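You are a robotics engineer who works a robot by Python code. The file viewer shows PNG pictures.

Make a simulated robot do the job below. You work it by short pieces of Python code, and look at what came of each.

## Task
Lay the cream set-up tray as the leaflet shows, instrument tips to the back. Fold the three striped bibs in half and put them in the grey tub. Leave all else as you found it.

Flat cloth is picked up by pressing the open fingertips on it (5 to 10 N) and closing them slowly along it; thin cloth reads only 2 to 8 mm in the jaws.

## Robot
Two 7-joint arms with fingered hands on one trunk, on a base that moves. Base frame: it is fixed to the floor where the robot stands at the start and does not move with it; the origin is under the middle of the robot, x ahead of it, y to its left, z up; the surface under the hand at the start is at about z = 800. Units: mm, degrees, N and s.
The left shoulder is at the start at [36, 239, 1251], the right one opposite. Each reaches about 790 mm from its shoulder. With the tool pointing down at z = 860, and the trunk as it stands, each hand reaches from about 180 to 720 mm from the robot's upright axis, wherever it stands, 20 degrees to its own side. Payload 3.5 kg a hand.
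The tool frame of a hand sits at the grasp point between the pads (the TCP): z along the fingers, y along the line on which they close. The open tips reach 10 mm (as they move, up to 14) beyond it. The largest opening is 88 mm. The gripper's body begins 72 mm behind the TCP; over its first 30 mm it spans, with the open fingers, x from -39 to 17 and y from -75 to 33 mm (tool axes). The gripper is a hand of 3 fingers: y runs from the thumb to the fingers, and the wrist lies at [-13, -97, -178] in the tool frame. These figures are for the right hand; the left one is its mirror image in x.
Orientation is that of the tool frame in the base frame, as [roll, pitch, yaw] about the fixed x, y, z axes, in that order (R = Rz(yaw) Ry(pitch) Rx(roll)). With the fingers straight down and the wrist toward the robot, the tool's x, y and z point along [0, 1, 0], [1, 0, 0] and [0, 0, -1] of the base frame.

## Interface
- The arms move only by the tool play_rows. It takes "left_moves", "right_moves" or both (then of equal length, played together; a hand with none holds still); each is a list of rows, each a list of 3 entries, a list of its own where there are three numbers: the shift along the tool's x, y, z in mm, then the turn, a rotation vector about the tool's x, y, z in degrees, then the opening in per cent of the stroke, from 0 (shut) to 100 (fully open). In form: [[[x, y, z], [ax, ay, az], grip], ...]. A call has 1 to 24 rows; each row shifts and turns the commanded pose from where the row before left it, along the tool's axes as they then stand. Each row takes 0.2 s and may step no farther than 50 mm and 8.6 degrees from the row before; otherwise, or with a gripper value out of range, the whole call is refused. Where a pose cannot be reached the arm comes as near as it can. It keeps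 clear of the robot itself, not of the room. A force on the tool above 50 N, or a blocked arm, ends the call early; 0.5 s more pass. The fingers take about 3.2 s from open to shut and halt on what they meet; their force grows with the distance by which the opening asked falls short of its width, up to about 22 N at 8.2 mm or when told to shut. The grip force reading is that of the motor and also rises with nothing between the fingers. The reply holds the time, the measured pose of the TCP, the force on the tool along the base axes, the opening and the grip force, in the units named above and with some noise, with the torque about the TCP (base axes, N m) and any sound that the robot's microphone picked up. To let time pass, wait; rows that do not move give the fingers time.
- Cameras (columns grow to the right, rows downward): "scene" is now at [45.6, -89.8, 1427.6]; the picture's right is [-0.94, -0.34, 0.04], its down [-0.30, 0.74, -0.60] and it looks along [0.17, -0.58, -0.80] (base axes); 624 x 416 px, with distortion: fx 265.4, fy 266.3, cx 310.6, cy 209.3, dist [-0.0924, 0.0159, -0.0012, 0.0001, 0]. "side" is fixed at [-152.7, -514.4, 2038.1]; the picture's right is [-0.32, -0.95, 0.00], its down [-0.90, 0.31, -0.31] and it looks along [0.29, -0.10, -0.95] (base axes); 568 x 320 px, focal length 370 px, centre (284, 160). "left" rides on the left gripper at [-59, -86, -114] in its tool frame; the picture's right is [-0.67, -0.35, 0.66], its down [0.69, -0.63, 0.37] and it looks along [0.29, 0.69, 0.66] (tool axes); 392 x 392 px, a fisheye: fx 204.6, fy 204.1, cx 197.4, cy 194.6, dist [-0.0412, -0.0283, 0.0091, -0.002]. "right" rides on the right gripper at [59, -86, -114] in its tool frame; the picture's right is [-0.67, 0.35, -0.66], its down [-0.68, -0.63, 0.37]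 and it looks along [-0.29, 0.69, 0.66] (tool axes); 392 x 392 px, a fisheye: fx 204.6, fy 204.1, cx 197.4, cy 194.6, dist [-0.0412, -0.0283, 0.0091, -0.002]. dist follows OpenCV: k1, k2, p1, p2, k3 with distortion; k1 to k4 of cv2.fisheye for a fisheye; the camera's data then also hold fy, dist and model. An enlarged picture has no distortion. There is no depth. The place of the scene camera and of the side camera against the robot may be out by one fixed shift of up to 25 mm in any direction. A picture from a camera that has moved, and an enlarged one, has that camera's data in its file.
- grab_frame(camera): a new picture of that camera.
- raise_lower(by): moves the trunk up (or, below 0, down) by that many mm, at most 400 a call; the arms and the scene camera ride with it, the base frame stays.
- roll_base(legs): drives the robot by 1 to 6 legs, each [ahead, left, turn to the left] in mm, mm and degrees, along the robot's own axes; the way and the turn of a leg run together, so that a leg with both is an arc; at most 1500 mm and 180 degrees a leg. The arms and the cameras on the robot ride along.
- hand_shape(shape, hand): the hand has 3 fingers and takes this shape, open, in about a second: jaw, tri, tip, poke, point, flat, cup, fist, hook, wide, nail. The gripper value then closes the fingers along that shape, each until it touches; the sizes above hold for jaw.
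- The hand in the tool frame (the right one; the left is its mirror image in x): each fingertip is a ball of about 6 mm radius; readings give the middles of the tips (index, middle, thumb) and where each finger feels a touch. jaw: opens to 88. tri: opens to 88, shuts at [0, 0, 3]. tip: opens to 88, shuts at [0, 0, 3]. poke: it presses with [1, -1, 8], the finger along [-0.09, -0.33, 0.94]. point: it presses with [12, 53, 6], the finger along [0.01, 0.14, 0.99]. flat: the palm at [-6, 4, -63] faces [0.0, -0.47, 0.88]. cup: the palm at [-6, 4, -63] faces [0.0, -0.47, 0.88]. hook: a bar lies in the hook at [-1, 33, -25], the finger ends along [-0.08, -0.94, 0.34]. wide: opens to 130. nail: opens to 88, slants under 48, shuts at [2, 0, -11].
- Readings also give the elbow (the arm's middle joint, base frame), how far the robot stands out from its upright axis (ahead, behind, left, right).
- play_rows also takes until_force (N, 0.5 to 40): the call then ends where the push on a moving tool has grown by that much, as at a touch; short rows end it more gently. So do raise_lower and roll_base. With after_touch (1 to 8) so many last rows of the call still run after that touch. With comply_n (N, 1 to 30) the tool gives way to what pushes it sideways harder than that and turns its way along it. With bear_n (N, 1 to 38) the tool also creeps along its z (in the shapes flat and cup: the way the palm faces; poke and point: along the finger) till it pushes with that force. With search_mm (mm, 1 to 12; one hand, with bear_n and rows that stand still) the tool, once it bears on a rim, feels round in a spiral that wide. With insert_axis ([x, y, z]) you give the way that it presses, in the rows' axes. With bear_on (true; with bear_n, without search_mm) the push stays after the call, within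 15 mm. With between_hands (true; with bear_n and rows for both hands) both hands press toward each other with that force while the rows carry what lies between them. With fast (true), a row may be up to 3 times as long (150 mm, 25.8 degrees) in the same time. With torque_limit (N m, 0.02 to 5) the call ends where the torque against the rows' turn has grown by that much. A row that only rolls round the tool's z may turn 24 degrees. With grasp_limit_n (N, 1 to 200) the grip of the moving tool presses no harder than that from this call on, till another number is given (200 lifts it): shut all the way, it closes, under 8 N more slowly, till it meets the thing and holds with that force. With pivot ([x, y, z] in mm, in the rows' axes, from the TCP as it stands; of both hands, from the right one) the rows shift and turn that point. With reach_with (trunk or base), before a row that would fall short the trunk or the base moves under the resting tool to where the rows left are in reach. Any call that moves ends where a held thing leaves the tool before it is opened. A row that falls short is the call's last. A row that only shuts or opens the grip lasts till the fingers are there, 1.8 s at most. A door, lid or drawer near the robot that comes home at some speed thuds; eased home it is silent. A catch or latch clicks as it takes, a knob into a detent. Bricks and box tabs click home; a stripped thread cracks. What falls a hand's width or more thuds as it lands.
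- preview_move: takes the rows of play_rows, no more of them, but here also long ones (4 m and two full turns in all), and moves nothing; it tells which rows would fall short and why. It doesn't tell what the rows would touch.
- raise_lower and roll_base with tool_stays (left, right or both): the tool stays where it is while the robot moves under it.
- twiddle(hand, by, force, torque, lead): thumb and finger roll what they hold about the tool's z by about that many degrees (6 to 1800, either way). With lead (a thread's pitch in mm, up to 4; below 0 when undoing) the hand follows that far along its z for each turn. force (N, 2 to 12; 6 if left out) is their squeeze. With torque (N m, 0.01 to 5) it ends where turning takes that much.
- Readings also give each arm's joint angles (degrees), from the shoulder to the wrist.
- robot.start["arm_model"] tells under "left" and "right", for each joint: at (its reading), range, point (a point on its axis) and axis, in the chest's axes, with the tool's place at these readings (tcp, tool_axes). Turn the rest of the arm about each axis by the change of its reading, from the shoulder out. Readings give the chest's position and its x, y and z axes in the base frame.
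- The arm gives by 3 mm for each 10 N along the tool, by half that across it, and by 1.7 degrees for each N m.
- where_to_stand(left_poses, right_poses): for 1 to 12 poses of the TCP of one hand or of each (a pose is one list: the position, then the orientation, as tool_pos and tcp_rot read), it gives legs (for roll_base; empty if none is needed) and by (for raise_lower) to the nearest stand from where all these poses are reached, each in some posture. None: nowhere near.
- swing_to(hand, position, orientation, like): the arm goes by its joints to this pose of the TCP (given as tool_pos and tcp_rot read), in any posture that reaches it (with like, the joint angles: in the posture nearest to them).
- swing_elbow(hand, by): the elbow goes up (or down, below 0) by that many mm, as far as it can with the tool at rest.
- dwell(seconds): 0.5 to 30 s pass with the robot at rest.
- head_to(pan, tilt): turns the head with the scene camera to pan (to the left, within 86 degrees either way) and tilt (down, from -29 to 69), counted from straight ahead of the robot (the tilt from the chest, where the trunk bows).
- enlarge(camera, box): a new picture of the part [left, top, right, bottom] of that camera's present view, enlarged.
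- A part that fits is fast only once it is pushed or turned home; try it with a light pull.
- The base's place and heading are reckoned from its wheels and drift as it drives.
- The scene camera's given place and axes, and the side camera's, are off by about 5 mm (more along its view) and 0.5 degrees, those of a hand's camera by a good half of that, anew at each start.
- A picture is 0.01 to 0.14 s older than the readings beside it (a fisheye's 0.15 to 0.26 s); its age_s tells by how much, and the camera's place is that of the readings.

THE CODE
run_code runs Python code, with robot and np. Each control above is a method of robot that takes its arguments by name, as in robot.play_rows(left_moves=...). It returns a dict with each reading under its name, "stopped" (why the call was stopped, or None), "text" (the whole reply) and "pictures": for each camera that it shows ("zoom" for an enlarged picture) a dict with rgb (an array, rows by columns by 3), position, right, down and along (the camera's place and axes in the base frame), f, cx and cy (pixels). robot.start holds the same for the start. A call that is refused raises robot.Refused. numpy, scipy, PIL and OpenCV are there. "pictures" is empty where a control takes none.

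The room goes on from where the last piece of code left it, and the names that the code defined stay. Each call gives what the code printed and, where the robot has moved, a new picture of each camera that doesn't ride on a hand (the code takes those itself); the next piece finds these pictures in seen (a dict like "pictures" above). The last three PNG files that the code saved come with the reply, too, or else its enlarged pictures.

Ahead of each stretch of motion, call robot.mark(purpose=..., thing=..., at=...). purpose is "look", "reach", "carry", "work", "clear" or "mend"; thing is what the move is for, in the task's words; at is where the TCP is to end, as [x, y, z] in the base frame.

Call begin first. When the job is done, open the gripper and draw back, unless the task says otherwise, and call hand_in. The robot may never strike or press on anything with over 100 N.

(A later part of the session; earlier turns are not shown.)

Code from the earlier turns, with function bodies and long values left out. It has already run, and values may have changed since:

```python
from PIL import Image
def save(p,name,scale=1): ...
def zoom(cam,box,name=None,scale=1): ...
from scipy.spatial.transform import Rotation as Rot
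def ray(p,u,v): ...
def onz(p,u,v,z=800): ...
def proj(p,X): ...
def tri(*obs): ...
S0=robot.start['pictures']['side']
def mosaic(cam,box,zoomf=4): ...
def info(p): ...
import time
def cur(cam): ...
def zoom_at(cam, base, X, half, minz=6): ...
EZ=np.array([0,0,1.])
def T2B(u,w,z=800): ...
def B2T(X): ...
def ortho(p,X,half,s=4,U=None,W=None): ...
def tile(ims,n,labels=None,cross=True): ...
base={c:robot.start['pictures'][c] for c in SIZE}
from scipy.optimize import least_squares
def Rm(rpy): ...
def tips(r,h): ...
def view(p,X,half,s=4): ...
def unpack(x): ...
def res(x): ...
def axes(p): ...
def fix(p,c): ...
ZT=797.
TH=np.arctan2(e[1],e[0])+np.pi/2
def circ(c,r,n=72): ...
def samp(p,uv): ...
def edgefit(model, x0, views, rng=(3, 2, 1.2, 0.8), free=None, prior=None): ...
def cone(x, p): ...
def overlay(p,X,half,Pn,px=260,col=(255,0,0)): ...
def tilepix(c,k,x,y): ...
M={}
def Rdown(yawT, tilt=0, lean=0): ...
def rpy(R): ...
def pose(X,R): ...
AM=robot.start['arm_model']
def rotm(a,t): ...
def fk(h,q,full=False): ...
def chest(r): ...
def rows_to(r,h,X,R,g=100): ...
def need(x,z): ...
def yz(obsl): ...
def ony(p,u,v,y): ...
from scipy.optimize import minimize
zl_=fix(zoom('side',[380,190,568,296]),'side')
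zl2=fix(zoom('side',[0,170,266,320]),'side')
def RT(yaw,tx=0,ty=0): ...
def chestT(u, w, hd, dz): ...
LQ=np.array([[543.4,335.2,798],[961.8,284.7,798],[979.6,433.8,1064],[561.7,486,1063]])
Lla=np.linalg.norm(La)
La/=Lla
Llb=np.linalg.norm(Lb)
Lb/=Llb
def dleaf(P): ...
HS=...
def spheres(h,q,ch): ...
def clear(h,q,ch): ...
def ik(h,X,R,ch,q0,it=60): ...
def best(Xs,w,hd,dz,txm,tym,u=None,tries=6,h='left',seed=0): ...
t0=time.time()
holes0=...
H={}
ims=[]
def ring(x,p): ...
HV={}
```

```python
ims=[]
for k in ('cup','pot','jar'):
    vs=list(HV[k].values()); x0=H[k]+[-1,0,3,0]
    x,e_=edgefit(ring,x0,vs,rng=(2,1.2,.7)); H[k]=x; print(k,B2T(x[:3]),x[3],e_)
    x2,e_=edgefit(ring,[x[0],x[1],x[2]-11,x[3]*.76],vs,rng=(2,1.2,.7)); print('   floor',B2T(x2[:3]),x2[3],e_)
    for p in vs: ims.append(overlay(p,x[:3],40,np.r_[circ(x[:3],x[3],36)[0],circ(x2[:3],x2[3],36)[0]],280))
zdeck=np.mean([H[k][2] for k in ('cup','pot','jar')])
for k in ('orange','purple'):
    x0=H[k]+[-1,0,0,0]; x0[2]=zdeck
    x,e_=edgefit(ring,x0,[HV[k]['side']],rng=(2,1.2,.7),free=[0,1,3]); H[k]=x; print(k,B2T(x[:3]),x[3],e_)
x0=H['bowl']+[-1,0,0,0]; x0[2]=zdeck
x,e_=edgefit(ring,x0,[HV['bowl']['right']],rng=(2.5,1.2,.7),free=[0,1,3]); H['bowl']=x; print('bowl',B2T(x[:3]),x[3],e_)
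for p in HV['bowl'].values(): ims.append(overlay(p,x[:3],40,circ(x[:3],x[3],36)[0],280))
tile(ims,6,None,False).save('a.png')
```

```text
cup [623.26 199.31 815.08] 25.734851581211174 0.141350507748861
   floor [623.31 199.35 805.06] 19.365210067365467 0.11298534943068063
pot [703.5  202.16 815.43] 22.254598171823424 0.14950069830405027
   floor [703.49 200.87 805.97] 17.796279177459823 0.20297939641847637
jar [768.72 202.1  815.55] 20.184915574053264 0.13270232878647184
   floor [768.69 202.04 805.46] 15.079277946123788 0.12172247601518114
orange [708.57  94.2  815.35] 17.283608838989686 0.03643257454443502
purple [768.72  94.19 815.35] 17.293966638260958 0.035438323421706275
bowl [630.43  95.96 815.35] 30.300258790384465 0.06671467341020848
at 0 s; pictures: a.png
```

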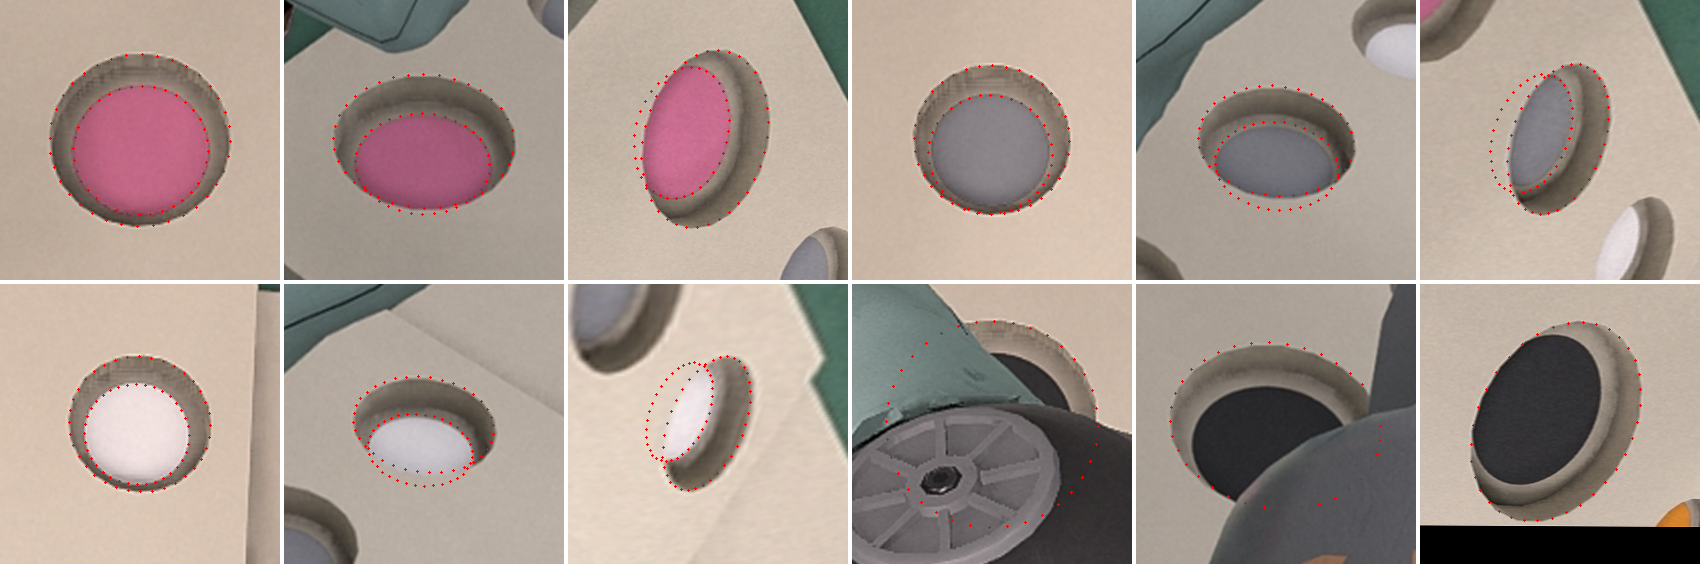

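```python
from scipy.spatial.transform import Slerp
ST=dict(robot.start); LOG=[]
GR={'left':100.,'right':100.}
def upd(r):
    for k,v in r.items():
        if k!='pictures': ST[k]=v
    LOG.append({k:v for k,v in r.items() if k not in('pictures','text')}); return r
def pos(h): return np.array(ST[h+'_tool_pos'],float)
def ori(h): return Rm(ST[h+'_tcp_rot'])
def show(h,r=None):
    print(h,'t',ST['clock'],'stop',ST.get('stopped'),'pos',pos(h),'rot',ST[h+'_tcp_rot'],'F',ST[h+'_force'],'gap',ST[h+'_finger_gap'],'gf',ST[h+'_grip_force'],'q',ST[h+'_joint angles'],'elbow',ST[h+'_elbow'],'chest',ST['chest position'])
    if r is not None:
        ex={k:v for k,v in r.items() if k not in robot.start}
        if ex: print('  ',ex)
def dense(X0,R0,wps,rad=60,N=40):
    # polyline with rounded corners; returns dense positions and rotations
    Xs=[np.array(X0,float)]+[np.array(w[0],float) for w in wps]; Rs=[R0]+[w[1] for w in wps]
    L=np.array([max(np.linalg.norm(Xs[i+1]-Xs[i]),1e-6) for i in range(len(wps))])
    Lr=np.array([max(L[i],5.8*np.degrees(Rot.from_matrix(Rs[i].T@Rs[i+1]).magnitude())) for i in range(len(wps))])
    S=np.r_[0,np.cumsum(Lr)]; s=np.linspace(0,S[-1],max(60,int(S[-1]/2)))
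    lin=lambda t:np.stack([np.interp(t,S,[x[k] for x in Xs]) for k in range(3)],-1)
    P=lin(s)
    for i in range(1,len(wps)):
        r_=rad[i-1] if hasattr(rad,'__len__') else rad
        a=min(r_/L[i-1],.5 if i>1 else .8)*Lr[i-1]; b=min(r_/L[i],.5 if i<len(wps)-1 else .8)*Lr[i]
        if a<1e-6 or b<1e-6: continue
        m=(s>S[i]-a)&(s<S[i]+b); t=np.where(s[m]<S[i],(s[m]-S[i]+a)/a/2,.5+(s[m]-S[i])/b/2)[:,None]
        P[m]=(1-t)**2*lin(S[i]-a)+2*t*(1-t)*Xs[i]+t**2*lin(S[i]+b)
    return P,Slerp(S,Rot.from_matrix(np.array(Rs)))(np.clip(s,0,S[-1])),s/S[-1]
def sample(P,Rr,v=45,n=None,ease=True,w=7.8):
    ds=np.maximum(np.linalg.norm(np.diff(P,axis=0),axis=1)/v,np.degrees((Rr[:-1].inv()*Rr[1:]).magnitude())/w)+1e-9
    S=np.r_[0,np.cumsum(ds)]
    def prof(n):
        k=np.arange(n); sp=np.minimum(1,np.minimum((k+1)/2.2,(n-k)/2.8)) if ease else np.ones(n); return sp
    if n is None:
        n=1
        while prof(n).sum()<S[-1]: n+=1
    sp=prof(n); t=np.cumsum(sp)/sp.sum()*S[-1]; t[-1]=S[-1]
    return np.stack([np.interp(t,S,P[:,k]) for k in range(3)],1),Slerp(S,Rr)(t).as_matrix()
def torows(X0,R0,Xs,Rs,gs):
    rows=[]
    for X,R,g in zip(Xs,Rs,gs):
        rows.append([[float(a) for a in R0.T@(X-X0)],[float(a) for a in np.degrees(Rot.from_matrix(R0.T@R).as_rotvec())],float(g)]); X0,R0=X,R
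    return rows
def mkrows(h,wps,v=45,g=None,rad=60,n=None,ease=True,gfrom=0):
    P,Rr,_=dense(pos(h),ori(h),wps,rad); Xs,Rs=sample(P,Rr,v,n,ease)
    gs=[GR[h] if (g is None or i<gfrom) else g for i in range(len(Xs))]
    return torows(pos(h),ori(h),Xs,Rs,gs),Xs,Rs
def play(h,rows,**kw):
    for i in range(0,len(rows),24):
        r=upd(robot.play_rows(**{h+'_moves':rows[i:i+24]},**kw)); GR[h]=rows[min(i+23,len(rows)-1)][2]
        if r['stopped']: break
    show(h,r); return r
def go(h,wps,v=45,g=None,rad=60,ease=True,gfrom=0,**kw):
    rows,_,_=mkrows(h,wps,v,g,rad,None,ease,gfrom); return play(h,rows,**kw)
def prev(h,wps,**kw):
    rows,_,_=mkrows(h,wps,**kw); r=robot.preview_move(**{h+'_moves':rows[:24]}); print(len(rows),'rows:',r['text'].split('\n')[-1] if 'fall short' in r['text'] else 'in reach'); return r
def mark(p,t,X): robot.mark(purpose=p,thing=t,at=[float(round(a,1)) for a in X])
def Rb(yaw,tx=0,ty=0):  # yaw in the base frame
    return Rdown(yaw-np.degrees(TH),tx,ty)
Xb=M['bowl'][:3].copy(); Rg=Rb(0)
pre=np.array([Xb[0],Xb[1],880])+Rg@[1.5,0,0]
wps=[(np.array([545,-205,935]),Rg),(pre,Rg)]
prev('right',wps)
mark('reach','black bowl',[pre[0],pre[1],832])
r=go('right',wps)
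print(r['pictures'].keys())
hb=cur('right'); z=fix(zoom_at('right',hb,Xb+EZ*25,55),'right')
x,e_=edgefit(cone,M['bowl'],[z],rng=(2.5,1.2,.7),free=[0,1]); print(x-M['bowl'],e_)
Pn,_,ok=cone(M['bowl'],z); Image.fromarray(overlay(z,Xb+EZ*25,60,Pn[ok],600)).save('a.png'); save(hb,'b.png',2)
```

```text
11 rows: in reach
right t 2.8 stop None pos [ 591.4 -172.   880.4] rot [-179.6, -0.1, 90.1] F [-1.4, 1.5, 0.5] gap 87.7 gf 0.1 q [46.8, 32.7, -45.9, 76.8, 47.9, -73.4, 67.5] elbow [261.0, -352.0, 1082.0] chest [-12.6, -1.2, 1248.8]
   {"right joints allow a turn about the tool's z of": [80.0, -80.0]}
dict_keys([])
[-1.37 -1.18  0.    0.    0.    0.  ] 0.15416246635797376
at 3 s; pictures: scene, side, a.png, b.png
```

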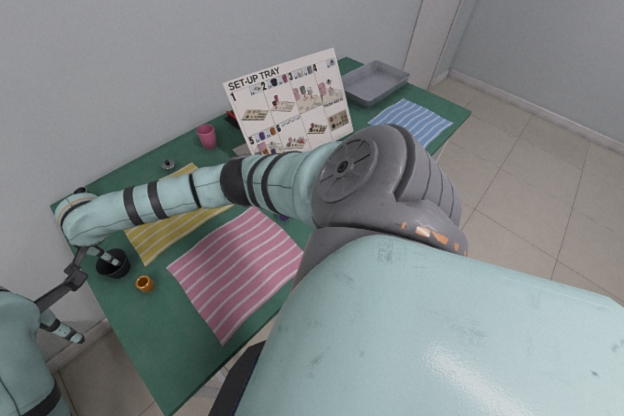

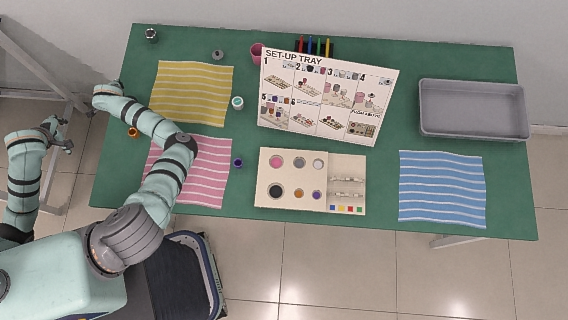

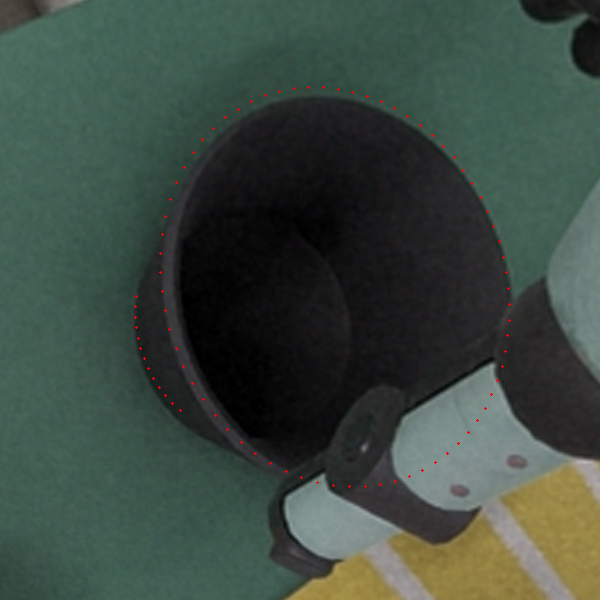

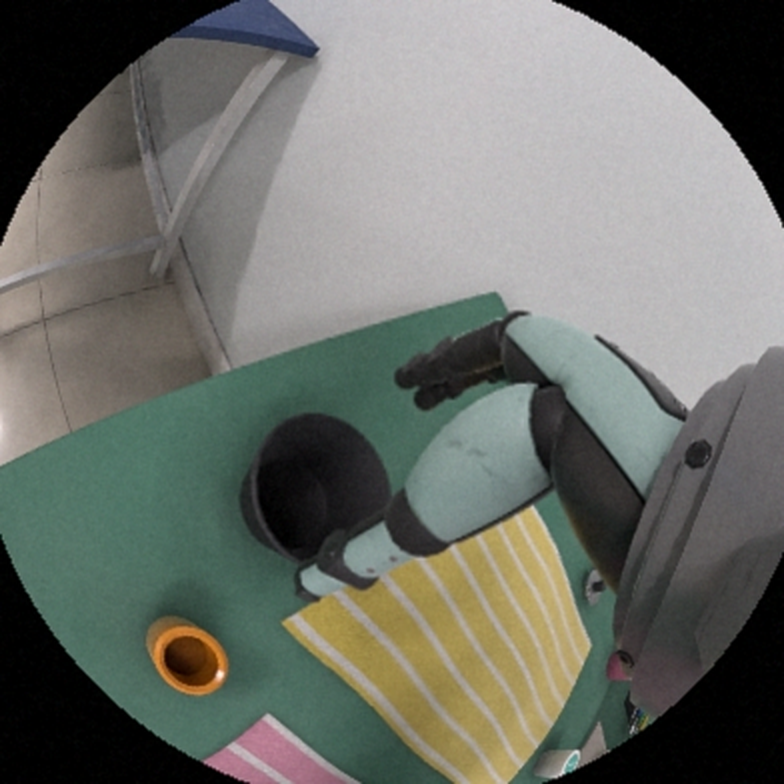

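```python
hb=cur('right'); z=fix(zoom_at('right',hb,Xb+EZ*25,55),'right')
x,e_=edgefit(cone,M['bowl'],[z],rng=(2.5,1.2,.7),free=[0,1]); print(x-M['bowl'],e_)
zq=fix(zoom('right',[285,315,350,380],'a.png',2),'right')
sc=cur('scene')
zp=[fix(zoom_at('side',S0,M['purple'][:3]+EZ*15,35),'side')]
x0=np.r_[T2B(494,184,ZT),M['orange'][3:]]
x,e_=edgefit(cone,x0,zp,rng=(2.5,1.5,.7),free=[0,1]); print('purple',B2T(x[:3]),e_); M['purple']=x
Pn,_,ok=cone(x,zp[0]); im1=overlay(zp[0],x[:3]+EZ*15,35,Pn[ok],300)
zb2=fix(zoom_at('side',S0,H['bowl'][:3],45),'side'); x,e_=edgefit(ring,H['bowl'],[zb2],rng=(2,1,.7),free=[0,1,3]); print('bowl well',B2T(x[:3]),x[3]); H['bowl']=x
tile([im1,overlay(zb2,x[:3],40,circ(x[:3],x[3],36)[0],300)],2,None,False).save('b.png')
zcol=fix(zoom('side',[70,215,256,320],'c.png',2),'side')
```

```text
[-1.41 -1.19  0.    0.    0.    0.  ] 0.13816510436367296
purple [493.26 182.3  797.  ] 0.07805764199713174
bowl well [630.25  96.13 815.35] 30.224217357835123
at 3 s; pictures: a.png, b.png, c.png
```

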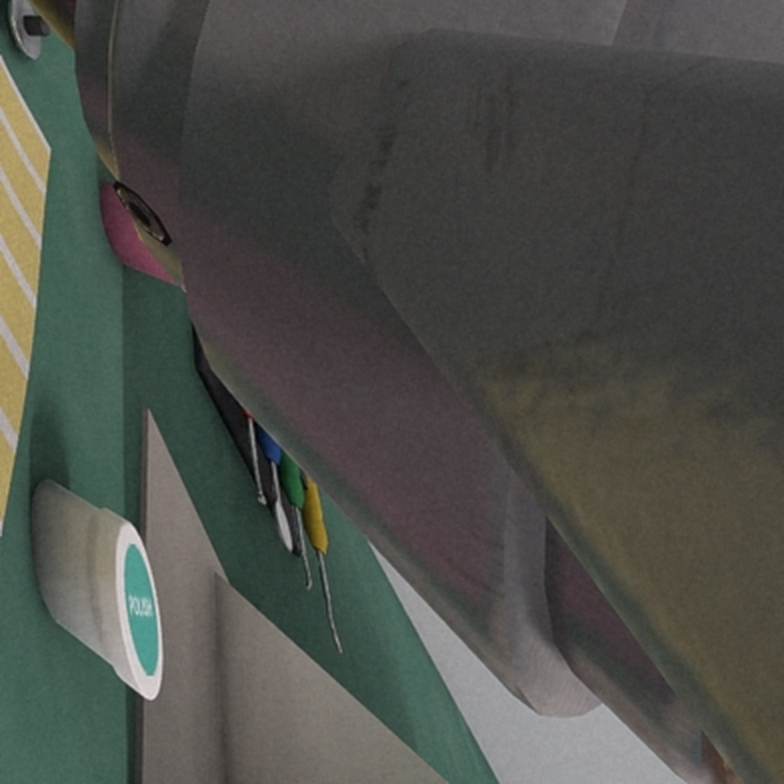

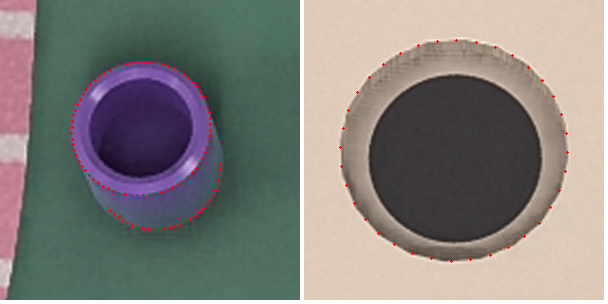

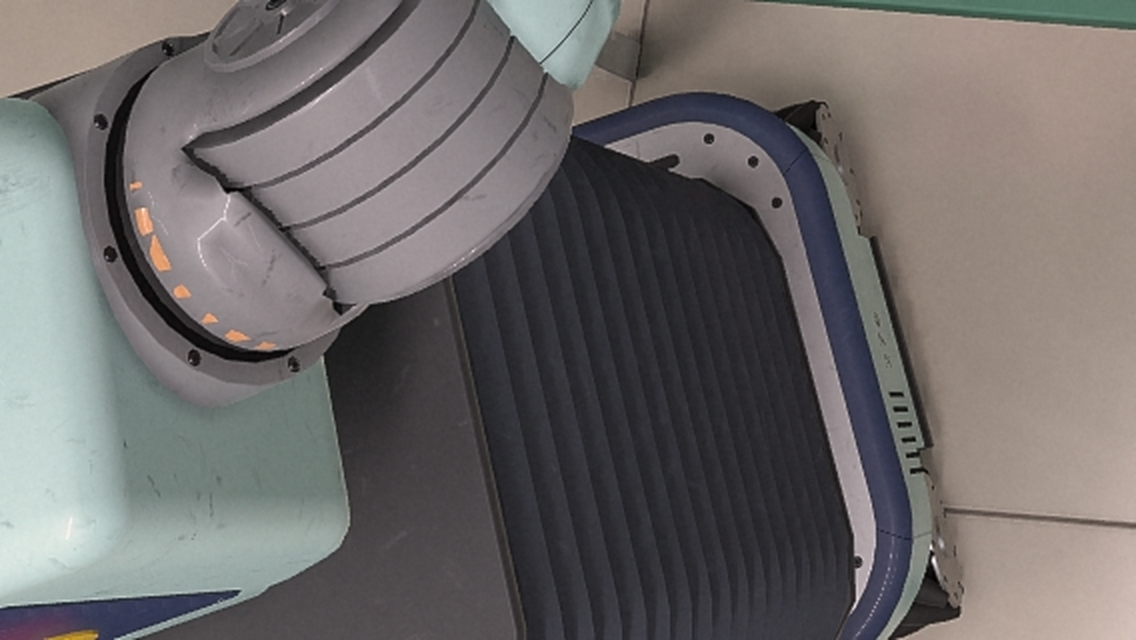

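```python
tg=np.array([Xb[0]-1.0,Xb[1]-.9,832])+Rg@[1.5,0,0]
rows,_,_=mkrows('right',[(tg,Rg)],v=25)
rows+=[[[0,0,0],[0,0,0],60]]
r=play('right',rows,grasp_limit_n=6)
print(r['text'])
hb=cur('right'); z=fix(zoom_at('right',hb,Xb+EZ*25,55),'right')
x,e_=edgefit(cone,M['bowl'],[z],rng=(2.5,1.2,.7),free=[0,1]); print(x-M['bowl'],e_)
Pn,_,ok=cone(M['bowl'],z); Image.fromarray(overlay(z,Xb+EZ*25,60,Pn[ok],600)).save('a.png')
sc=cur('scene'); zoom_at('scene',sc,Xb+EZ*50,80); 
```

```text
right t 5.8 stop None pos [ 591.  -173.4  833.3] rot [179.7, 0.1, 90.0] F [-0.2, 0.5, 1.2] gap 69.9 gf 6.1 q [44.8, 29.6, -47.8, 69.7, 41.3, -64.5, 65.3] elbow [254.0, -339.0, 1065.9] chest [-12.7, -1.1, 1248.8]
   {'right_touch': [[4.8, 31.3, -11.6], None, [1.5, -30.2, -9.7]], "right joints allow a turn about the tool's z of": [70.0, -70.0]}
clock: 5.8
left_tool_pos: [442.6, -28.1, 1010.4]
left_tcp_rot: [-179.8, -0.2, 90.0]
left_force: [-1.7, -0.8, -0.6]
left_wrist_torque: [0.1, -0.22, 0.16]
left_finger_gap: 87.7
left_grip_force: 0.0
left_shape: jaw
left_fingertips: [[-5.1, 49.2, 1.8], [8.8, 50.5, 3.1], [0.1, -49.4, 1.2]]
left_joint angles: [35.4, -10.3, -30.0, 105.0, 35.4, -136.1, 86.0]
left_elbow: [196.0, 153.0, 1010.0]
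right_tool_pos: [591.0, -173.4, 833.3]
right_tcp_rot: [179.7, 0.1, 90.0]
right_force: [-0.2, 0.5, 1.2]
right_wrist_torque: [-0.1, 0.02, 0.0]
right_finger_gap: 69.9
right_grip_force: 6.1
right_shape: jaw
right_fingertips: [[5.3, 33.1, 4.0], [-9.0, 36.3, 3.7], [0.5, -37.5, 4.3]]
right_touch: [[4.8, 31.3, -11.6], -, [1.5, -30.2, -9.7]]
right_joint angles: [44.8, 29.6, -47.8, 69.7, 41.3, -64.5, 65.3]
right_elbow: [254.0, -339.0, 1065.9]
right joints allow a turn about the tool's z of: [70.0, -70.0]
trunk travel left (down, up): [-324.0, 131.0]
robot x, y, heading: [-2.6, -1.1, -0.1]
stands out: [650.0, 230.0, 310.0, 420.0]
chest position: [-12.7, -1.1, 1248.8]
chest axes: [[0.9988, 0.0001, -0.0493], [0.0, 1.0, 0.0009], [0.0493, -0.0009, 0.9988]]
head pan, tilt: [-70.2, 52.1]
[ 0.32 -1.78  0.    0.    0.    0.  ] 0.2103779920783062
at 6 s; pictures: scene, side, a.png
```

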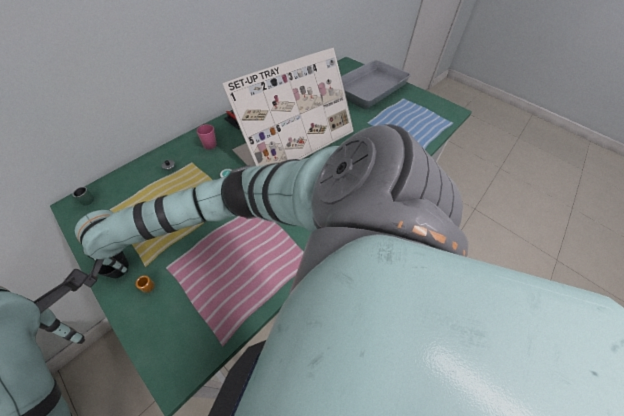

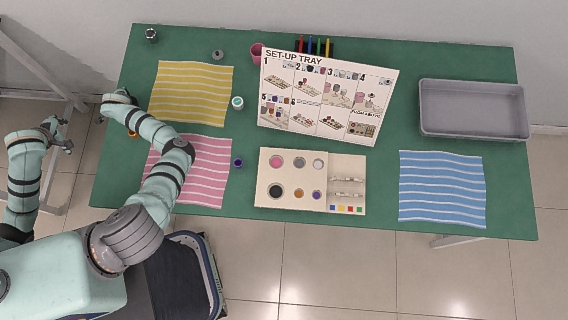

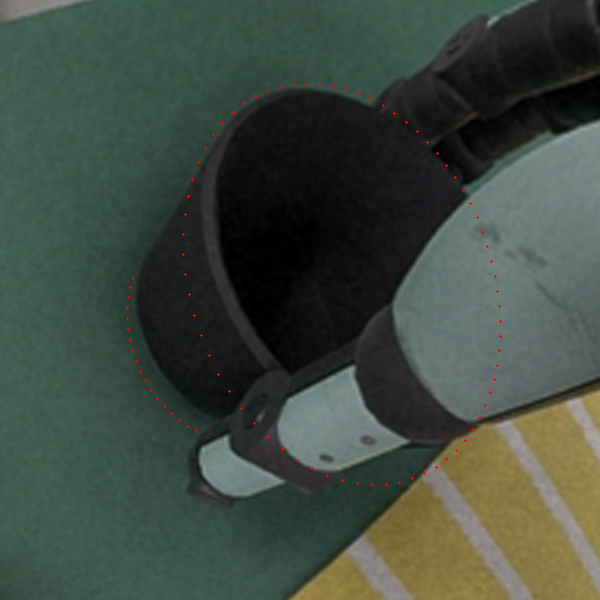

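```python
ims=[];BV={}
for c in ('left','scene','right','side'):
    b_=cur(c); z=fix(zoom_at(c,b_,Xb+EZ*25,60),c); BV[c]=z
    Pn,_,ok=cone(M['bowl'],z); ims.append(overlay(z,Xb+EZ*25,65,np.r_[Pn[ok][::2],tips(ST,'right')],620))
tile(ims,2,None,False).save('a.png')
```

```text
at 6 s; pictures: a.png
```

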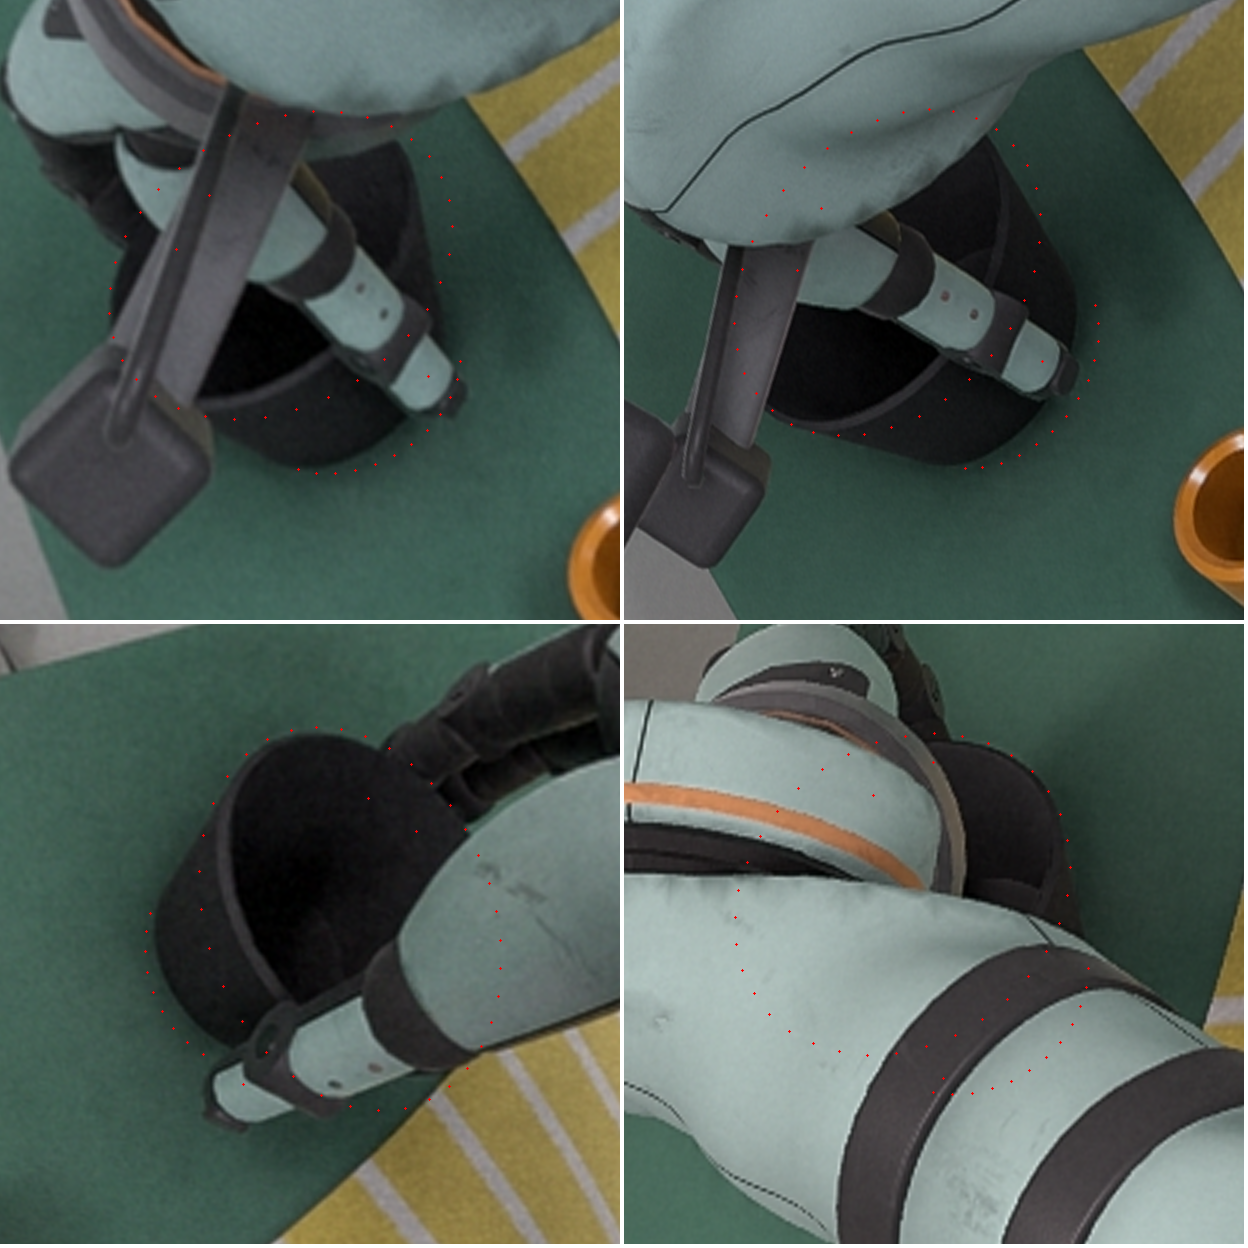

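```python
def botarc(x,p):
    Pn,Tn,ok=cone(x,p); n=len(Pn)//2; return Pn[n:],Tn[n:],ok[n:]
x,e_=edgefit(botarc,M['bowl']+[2.5,0,0,0,0,0],[BV['left'],BV['scene'],BV['right']],rng=(2.5,1.2,.7),free=[0,1]); print(x-M['bowl'],e_)
off=ori('right').T@(x[:3]-pos('right')); print('base in tool',off)
Rp=Rb(-55); tgt=H['bowl'][:3]+EZ*12-Rp@off
p0=pos('right')
wps=[(p0+[-5,-5,62],Rg),(np.array([tgt[0]+25,tgt[1]+20,905]),Rp),(tgt,Rp)]
prev('right',wps,rad=45)
mark('carry','black bowl',tgt-EZ*22)
r=go('right',wps,rad=45,grasp_limit_n=4)
ims=[];BV={}
Xh=pos('right')+ori('right')@off
for c in ('right','scene','side'):
    b_=cur(c); z=fix(zoom_at(c,b_,Xh,55),c); BV[c]=z
    Pn,_,ok=botarc(np.r_[Xh,M['bowl'][3:]],z); ims.append(overlay(z,Xh,55,np.r_[Pn[ok][::2],circ(H['bowl'][:3],H['bowl'][3],36)[0]],560))
tile(ims,3,None,False).save('a.png')
```

```text
[4.56 0.43 0.   0.   0.   0.  ] 0.18823653876266613
base in tool [-0.21  4.96 36.33]
17 rows: in reach
right t 9.7 stop None pos [ 124.5 -570.6  862.3] rot [179.9, -0.4, 35.0] F [0.7, 1.5, 1.1] gap 47.5 gf 0.9 q [-61.8, 57.8, 17.8, 120.5, 27.6, -51.4, 96.8] elbow [-179.0, -469.0, 1203.0] chest [-15.4, -2.5, 1248.2]
   {'right_touch': [[3.7, 24.1, 2.0], [-8.5, 24.0, 1.8], [0.9, -27.7, 1.6]], "right joints allow a turn about the tool's z of": [190.0, -20.0]}
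at 10 s; pictures: scene, side, a.png
```

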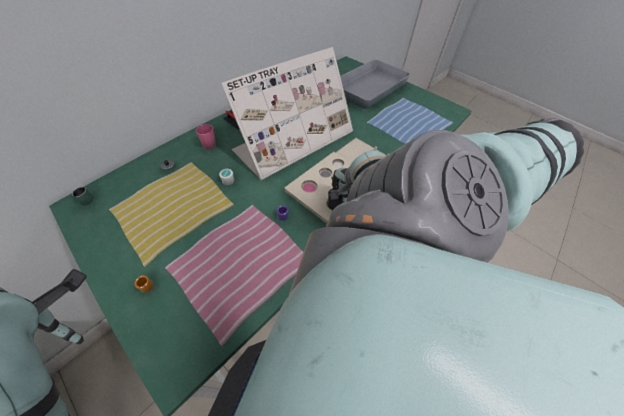

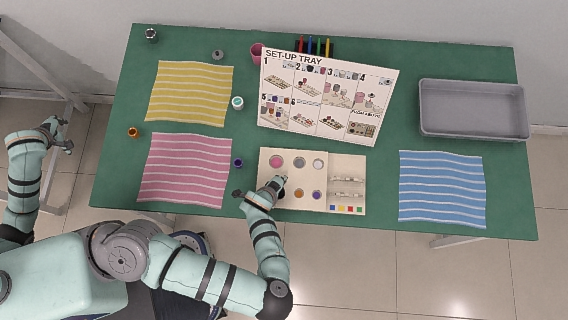

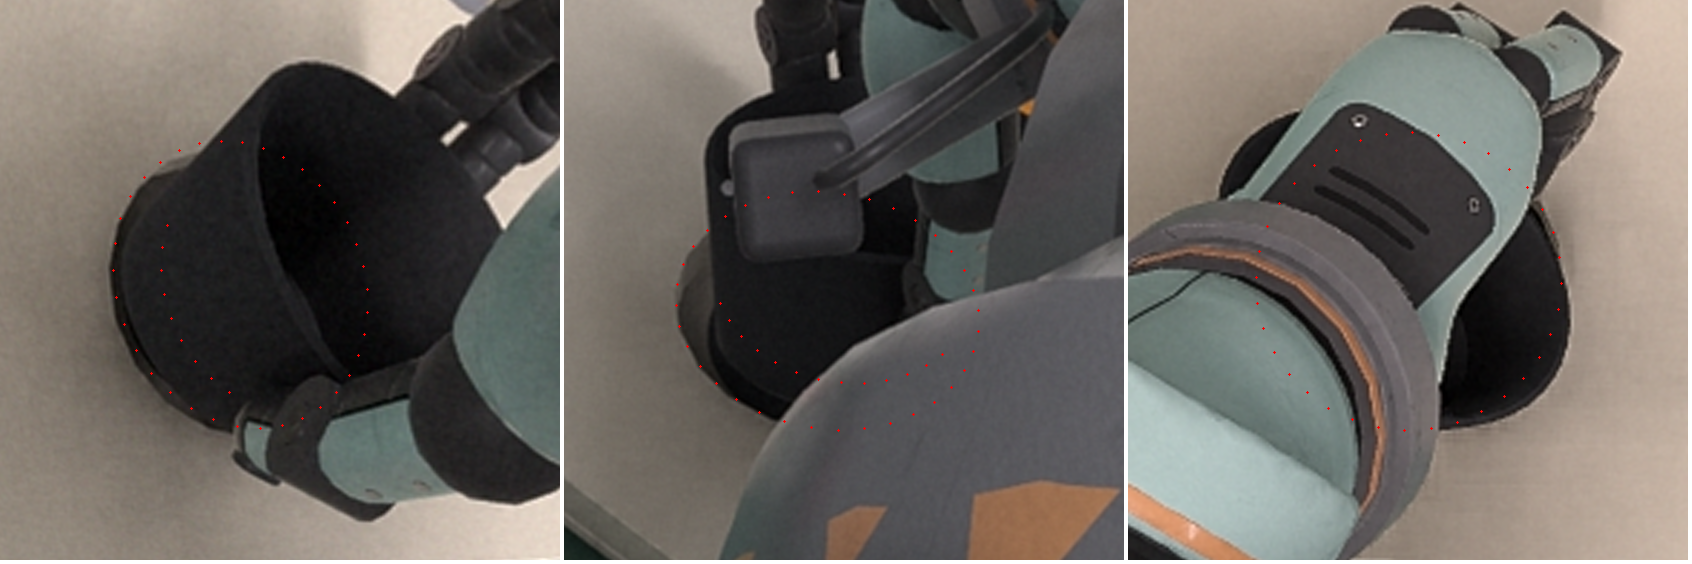

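```python
Rt=ori('right'); print(ST['right_fingertips'])
x0=np.r_[Xh-7*Rt[:,1],M['bowl'][3:]]
ims=[]
for c in ('right','scene'):
    z=dict(BV[c]); z['rgb']=np.clip((np.asarray(z['rgb'])/255.)**.55*330,0,255)
    Pn,_,ok=botarc(x0,z); ims.append(overlay(z,Xh,50,np.r_[Pn[ok][::3]],800))
tile(ims,2,None,False).save('a.png')
b_=cur('left'); z=fix(zoom_at('left',b_,Xh,70),'left') if (Xh-b_['position'])@b_['along']>50 else None
print(proj(b_,Xh))
```

```text
[[5.2, 27.7, 4.7], [-8.9, 28.4, 4.4], [0.2, -33.3, 2.4]]
[[444.76 161.38]]
at 10 s; pictures: a.png
```

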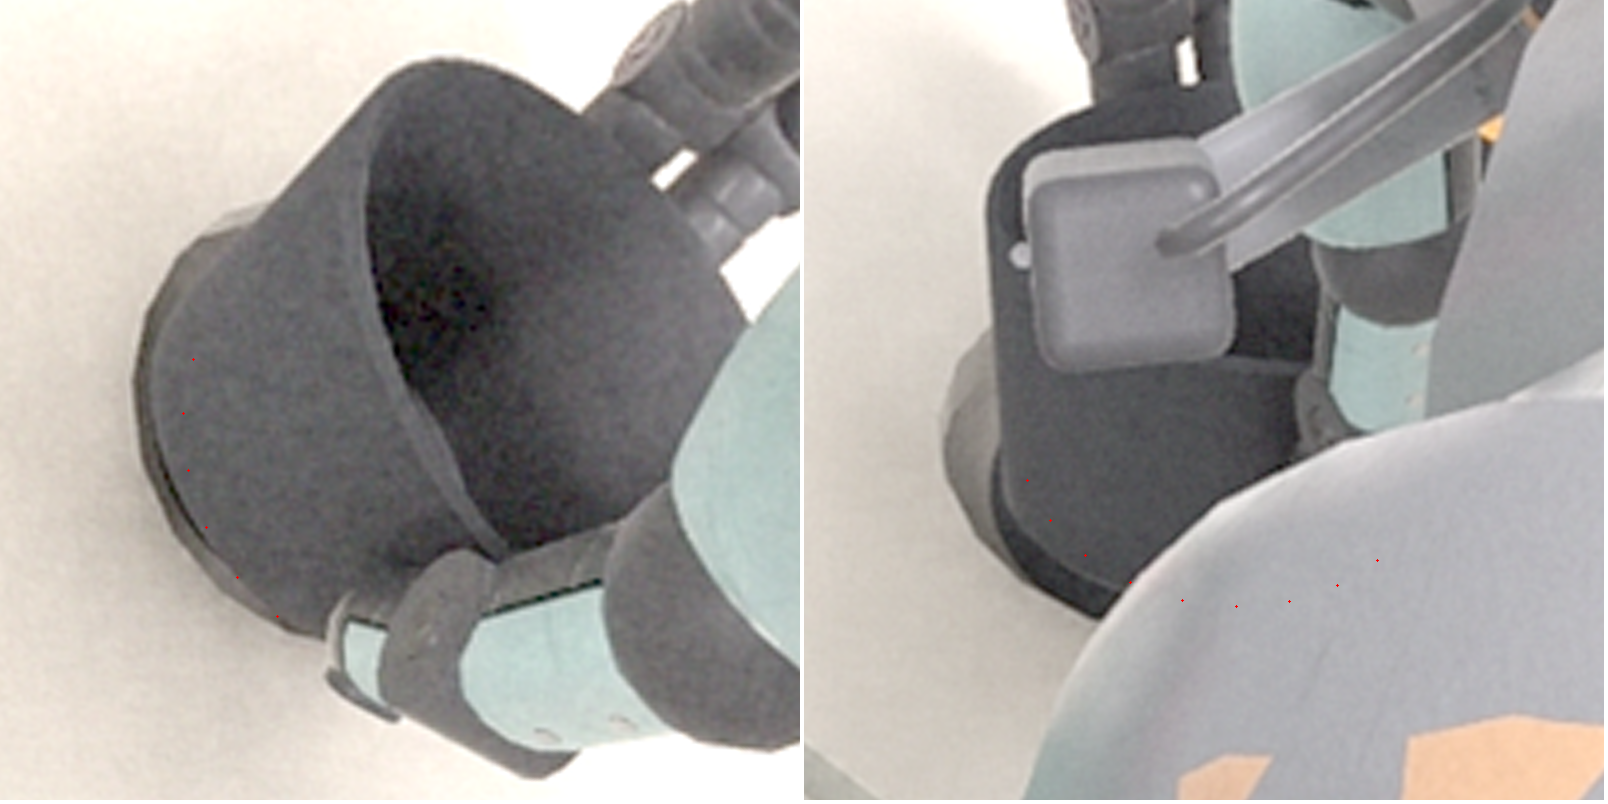

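```python
def vray(p,X,half,px,a,b):
    _,U,W=view(p,X,1,1); Y=np.array(X)+U*(a*2*half/px-half)-W*(b*2*half/px-half); d=Y-p['position']; return p['position'],d/np.linalg.norm(d)
def fitcirc(rays,x0,r,free=(0,1,2)):
    x0=np.array(x0,float); free=list(free)
    def f(y):
        x=x0.copy(); x[free]=y
        return [np.linalg.norm((o+d*(x[2]-o[2])/d[2]-x)[:2])-r for o,d in rays]
    s=least_squares(f,x0[free]); x=x0.copy(); x[free]=s.x; return x,np.array(s.fun)
rs=[vray(BV['right'],Xh,50,800,a,b) for a,b in [(162,345),(152,400),(158,440),(185,495),(215,535)]]+[vray(BV['scene'],Xh,50,800,a,b) for a,b in [(198,470),(220,525),(260,565),(310,587)]]
for fr in ((0,1,2),(0,1)):
    x,e_=fitcirc(rs,Xh,25.7,fr); print(x,x-Xh,Rt.T@(x-pos('right')),e_)
rs2=[vray(BV['right'],Xh,50,800,a,b) for a,b in [(232,212),(185,250),(150,310),(133,375),(143,455),(178,530),(235,595)]]
print(fitcirc(rs2,H['bowl'][:3],30.2,(0,1)),H['bowl'])
```

```text
[ 127.18 -566.55  828.03] [-0.23  8.14  2.04] [ 4.28 -1.84 34.3 ] [ 0.39  0.93  0.7  -0.45 -1.2  -1.42 -0.11  0.52  0.1 ]
[ 127.14 -567.68  825.98] [-0.28  7.01  0.  ] [ 3.58 -0.94 36.34] [ 0.64  1.13  0.87 -0.33 -1.11 -1.38 -0.27  0.23 -0.3 ]
(array([ 128.49, -574.47,  815.35]), array([-0.13, -0.13, -0.11,  0.39,  0.16, -0.19, -0.18])) [ 129.63 -575.32  815.35   30.22]
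at 10 s; pictures: none, as the robot has not moved
```

```python
p0=pos('right'); t1=p0+[1.4,-7.0,-6]; t2=t1.copy(); t2[2]=841.0
mark('carry','black bowl',t2)
r=go('right',[(t1,Rt),(t2,Rt)],v=8,rad=4,until_force=6)
z=fix(zoom_at('right',cur('right'),Xh,55),'right'); z['rgb']=np.clip((np.asarray(z['rgb'])/255.)**.55*330,0,255)
Xw=np.array([128.5,-574.5,815.35])
Image.fromarray(overlay(z,Xh,55,np.r_[circ(Xw,30.2,36)[0]],700)).save('a.png')
```

```text
right t 11.3 stop None pos [ 126.3 -577.6  841.1] rot [179.9, -0.4, 35.0] F [0.0, 0.7, 1.2] gap 47.4 gf 0.9 q [-57.7, 56.6, 14.3, 116.0, 25.5, -49.3, 95.3] elbow [-174.0, -468.0, 1186.0] chest [-15.4, -2.4, 1249.1]
   {'right_touch': [[5.1, 22.5, 2.4], None, [1.3, -28.3, 1.5]], "right joints allow a turn about the tool's z of": [190.0, -300.0]}
at 11 s; pictures: scene, side, a.png
```

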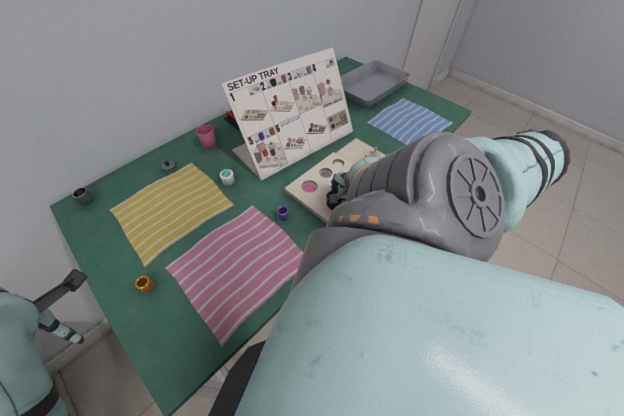

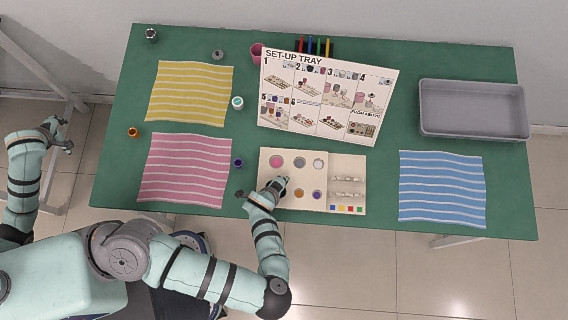

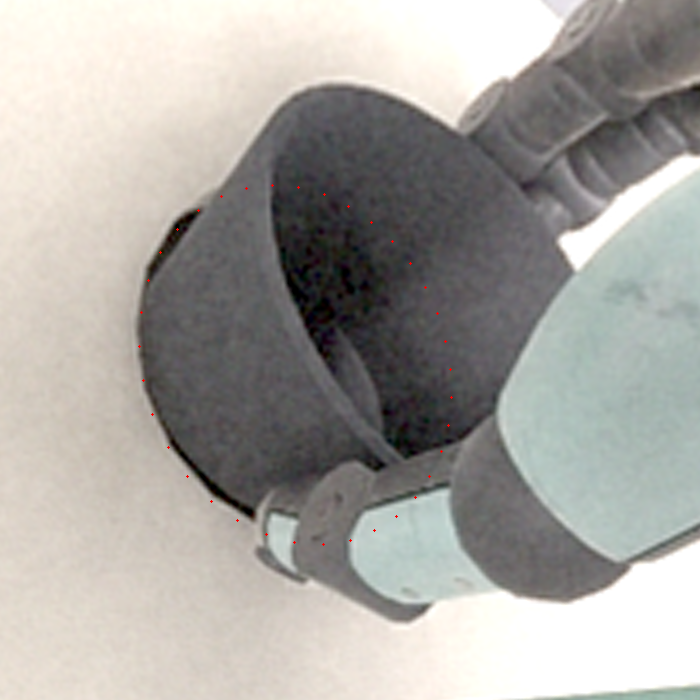

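```python
rest=np.array([200,-440,985.])
mark('clear','black bowl',rest)
p0=pos('right')
rows,_,_=mkrows('right',[(p0+[0,0,85],Rt),(rest,Rb(-35))],g=100,rad=35)
r=play('right',[[[0,0,0],[0,0,0],100]]+rows)
ims=[]
for c in ('right','side','scene'):
    b_=cur(c); z=fix(zoom_at(c,b_,H['bowl'][:3],70),c); 
    x=np.r_[H['bowl'][:2],805.3,M['bowl'][3:]]; Pn,_,ok=cone(x,z); ims.append(overlay(z,H['bowl'][:3]+EZ*10,60,Pn[:72:2],520))
tile(ims,3,None,False).save('a.png')
```

```text
right t 14.6 stop None pos [ 180.8 -479.1  967.5] rot [179.8, 0.0, 49.5] F [-0.4, 0.6, -0.2] gap 87.0 gf 0.1 q [-66.7, 62.9, 33.2, 144.1, 45.4, -68.7, 93.2] elbow [-168.0, -483.0, 1239.0] chest [-15.1, -2.2, 1248.2]
   {'right hand out of reach, approached as far as the arm can': 'row 7 (row 7: joint 1, 4 at its end (1 is at the shoulder); short by 32.0 mm and 4.0 degrees)', "right joints allow a turn about the tool's z of": [0.0, -300.0]}
at 15 s; pictures: scene, side, a.png
```

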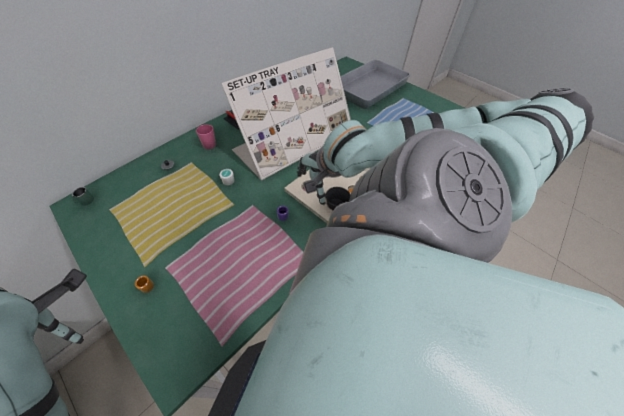

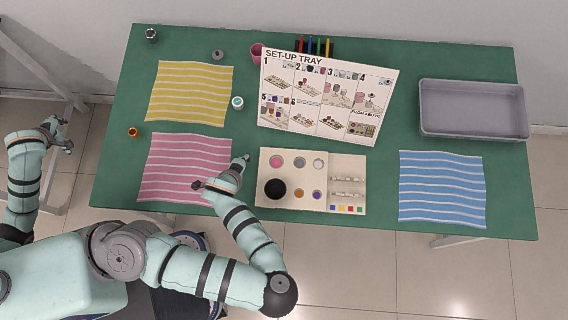

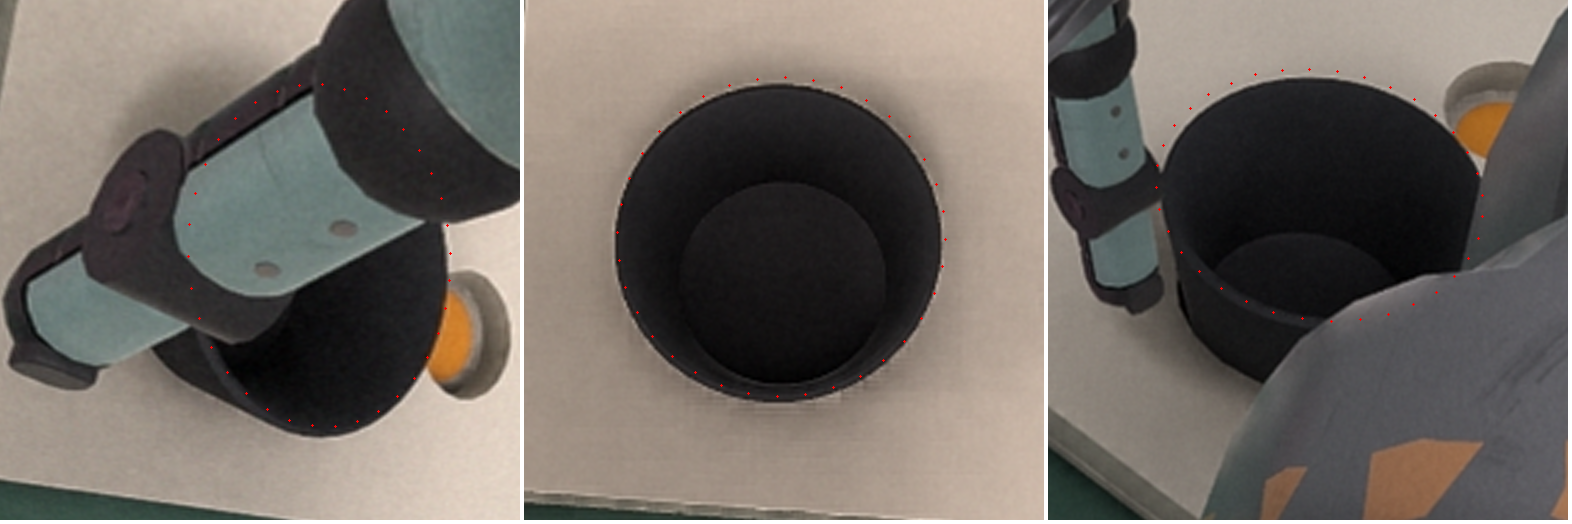

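```python
def simrows(h,q,Xs,Rs,ch,Wt=None,qn=None,gain=0):
    q=np.array(q,float); c,Rc=ch; out=[]; Wt=np.ones(7) if Wt is None else np.array(Wt,float); lim=AM[h]['lim']
    for X,R in zip(Xs,Rs):
        Xl=Rc.T@(X-c); Rl=Rc.T@R
        for it in range(8):
            x,r_,Ps,As,_=fk(h,q,True); e=np.r_[Xl-x,200*Rot.from_matrix(Rl@r_.T).as_rotvec()]
            J=np.r_[np.cross(As,x-Ps).T,200*As.T]; Jp=(J/Wt).T@np.linalg.inv((J/Wt)@J.T+1*np.eye(6)); dq=np.degrees(Jp@e)
            if qn is not None and it<2: dq+=(np.eye(7)-Jp@J)@(qn-q)*gain/2
            dq*=min(1,10/np.abs(dq).max()); q=q+dq
        out.append(q.copy())
    return np.array(out)
ch0=chest(robot.start)
P,Rr,_=dense(np.array(robot.start['right_tool_pos']),Rm(robot.start['right_tcp_rot']),[(np.array([545,-205,935]),Rg),(pre,Rg)]); Xs1,Rs1=sample(P,Rr)
print(simrows('right',robot.start['right_joint angles'],Xs1,Rs1,ch0)[-1].round(), LOG[0]['right_joint angles'])
p0=np.array(LOG[1]['right_tool_pos']); P,Rr,_=dense(p0,Rg,[(p0+[-5,-5,62],Rg),(np.array([tgt[0]+25,tgt[1]+20,905]),Rp),(tgt,Rp)],45); Xs2,Rs2=sample(P,Rr)
print(simrows('right',LOG[1]['right_joint angles'],Xs2,Rs2,ch0)[-1].round(), LOG[2]['right_joint angles'])
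def nullv(h,q):
    x,r_,Ps,As,_=fk(h,q,True); J=np.r_[np.cross(As,x-Ps).T,200*As.T]; return np.linalg.svd(J)[2][-1]
for q in [robot.start['right_joint angles']]+[l['right_joint angles'] for l in LOG]:
    print(q,nullv('right',q))
print(robot.start['left_joint angles'],nullv('left',robot.start['left_joint angles']))
```

```text
[ 47.  33. -47.  76.  48. -72.  68.] [46.8, 32.7, -45.9, 76.8, 47.9, -73.4, 67.5]
[-67.  75.  11. 120.  18. -48. 121.] [-61.8, 57.8, 17.8, 120.5, 27.6, -51.4, 96.8]
[-58.0, 94.8, 21.2, 137.8, 36.9, -41.2, 81.1] [-0.5   0.35  0.31 -0.03 -0.44  0.21  0.55]
[46.8, 32.7, -45.9, 76.8, 47.9, -73.4, 67.5] [ 0.33  0.33 -0.7   0.02  0.26  0.28  0.4 ]
[44.8, 29.6, -47.8, 69.7, 41.3, -64.5, 65.3] [ 0.31  0.29 -0.71  0.02  0.26  0.22  0.44]
[-61.8, 57.8, 17.8, 120.5, 27.6, -51.4, 96.8] [-0.2   0.51 -0.21 -0.01 -0.32  0.16  0.73]
[-57.7, 56.6, 14.3, 116.0, 25.5, -49.3, 95.3] [-0.15  0.5  -0.25 -0.01 -0.31  0.14  0.74]
[-66.7, 62.9, 33.2, 144.1, 45.4, -68.7, 93.2] [-0.44  0.52  0.06 -0.03 -0.32  0.35  0.55]
[35.5, -10.1, -29.9, 104.9, 35.5, -135.9, 85.9] [ 0.22  0.37 -0.25  0.01  0.59 -0.22  0.6 ]
at 15 s; pictures: none, as the robot has not moved
```

```python
sc=cur('scene')
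q1=fix(zoom('scene',[200,330,304,400],'a.png',2),'scene')
q2=fix(zoom('side',[55,200,150,253],'b.png',2),'side')
lb=cur('left'); q3=fix(zoom('left',[280,320,352,392],'c.png',2),'left')
```

```text
at 15 s; pictures: a.png, b.png, c.png
```

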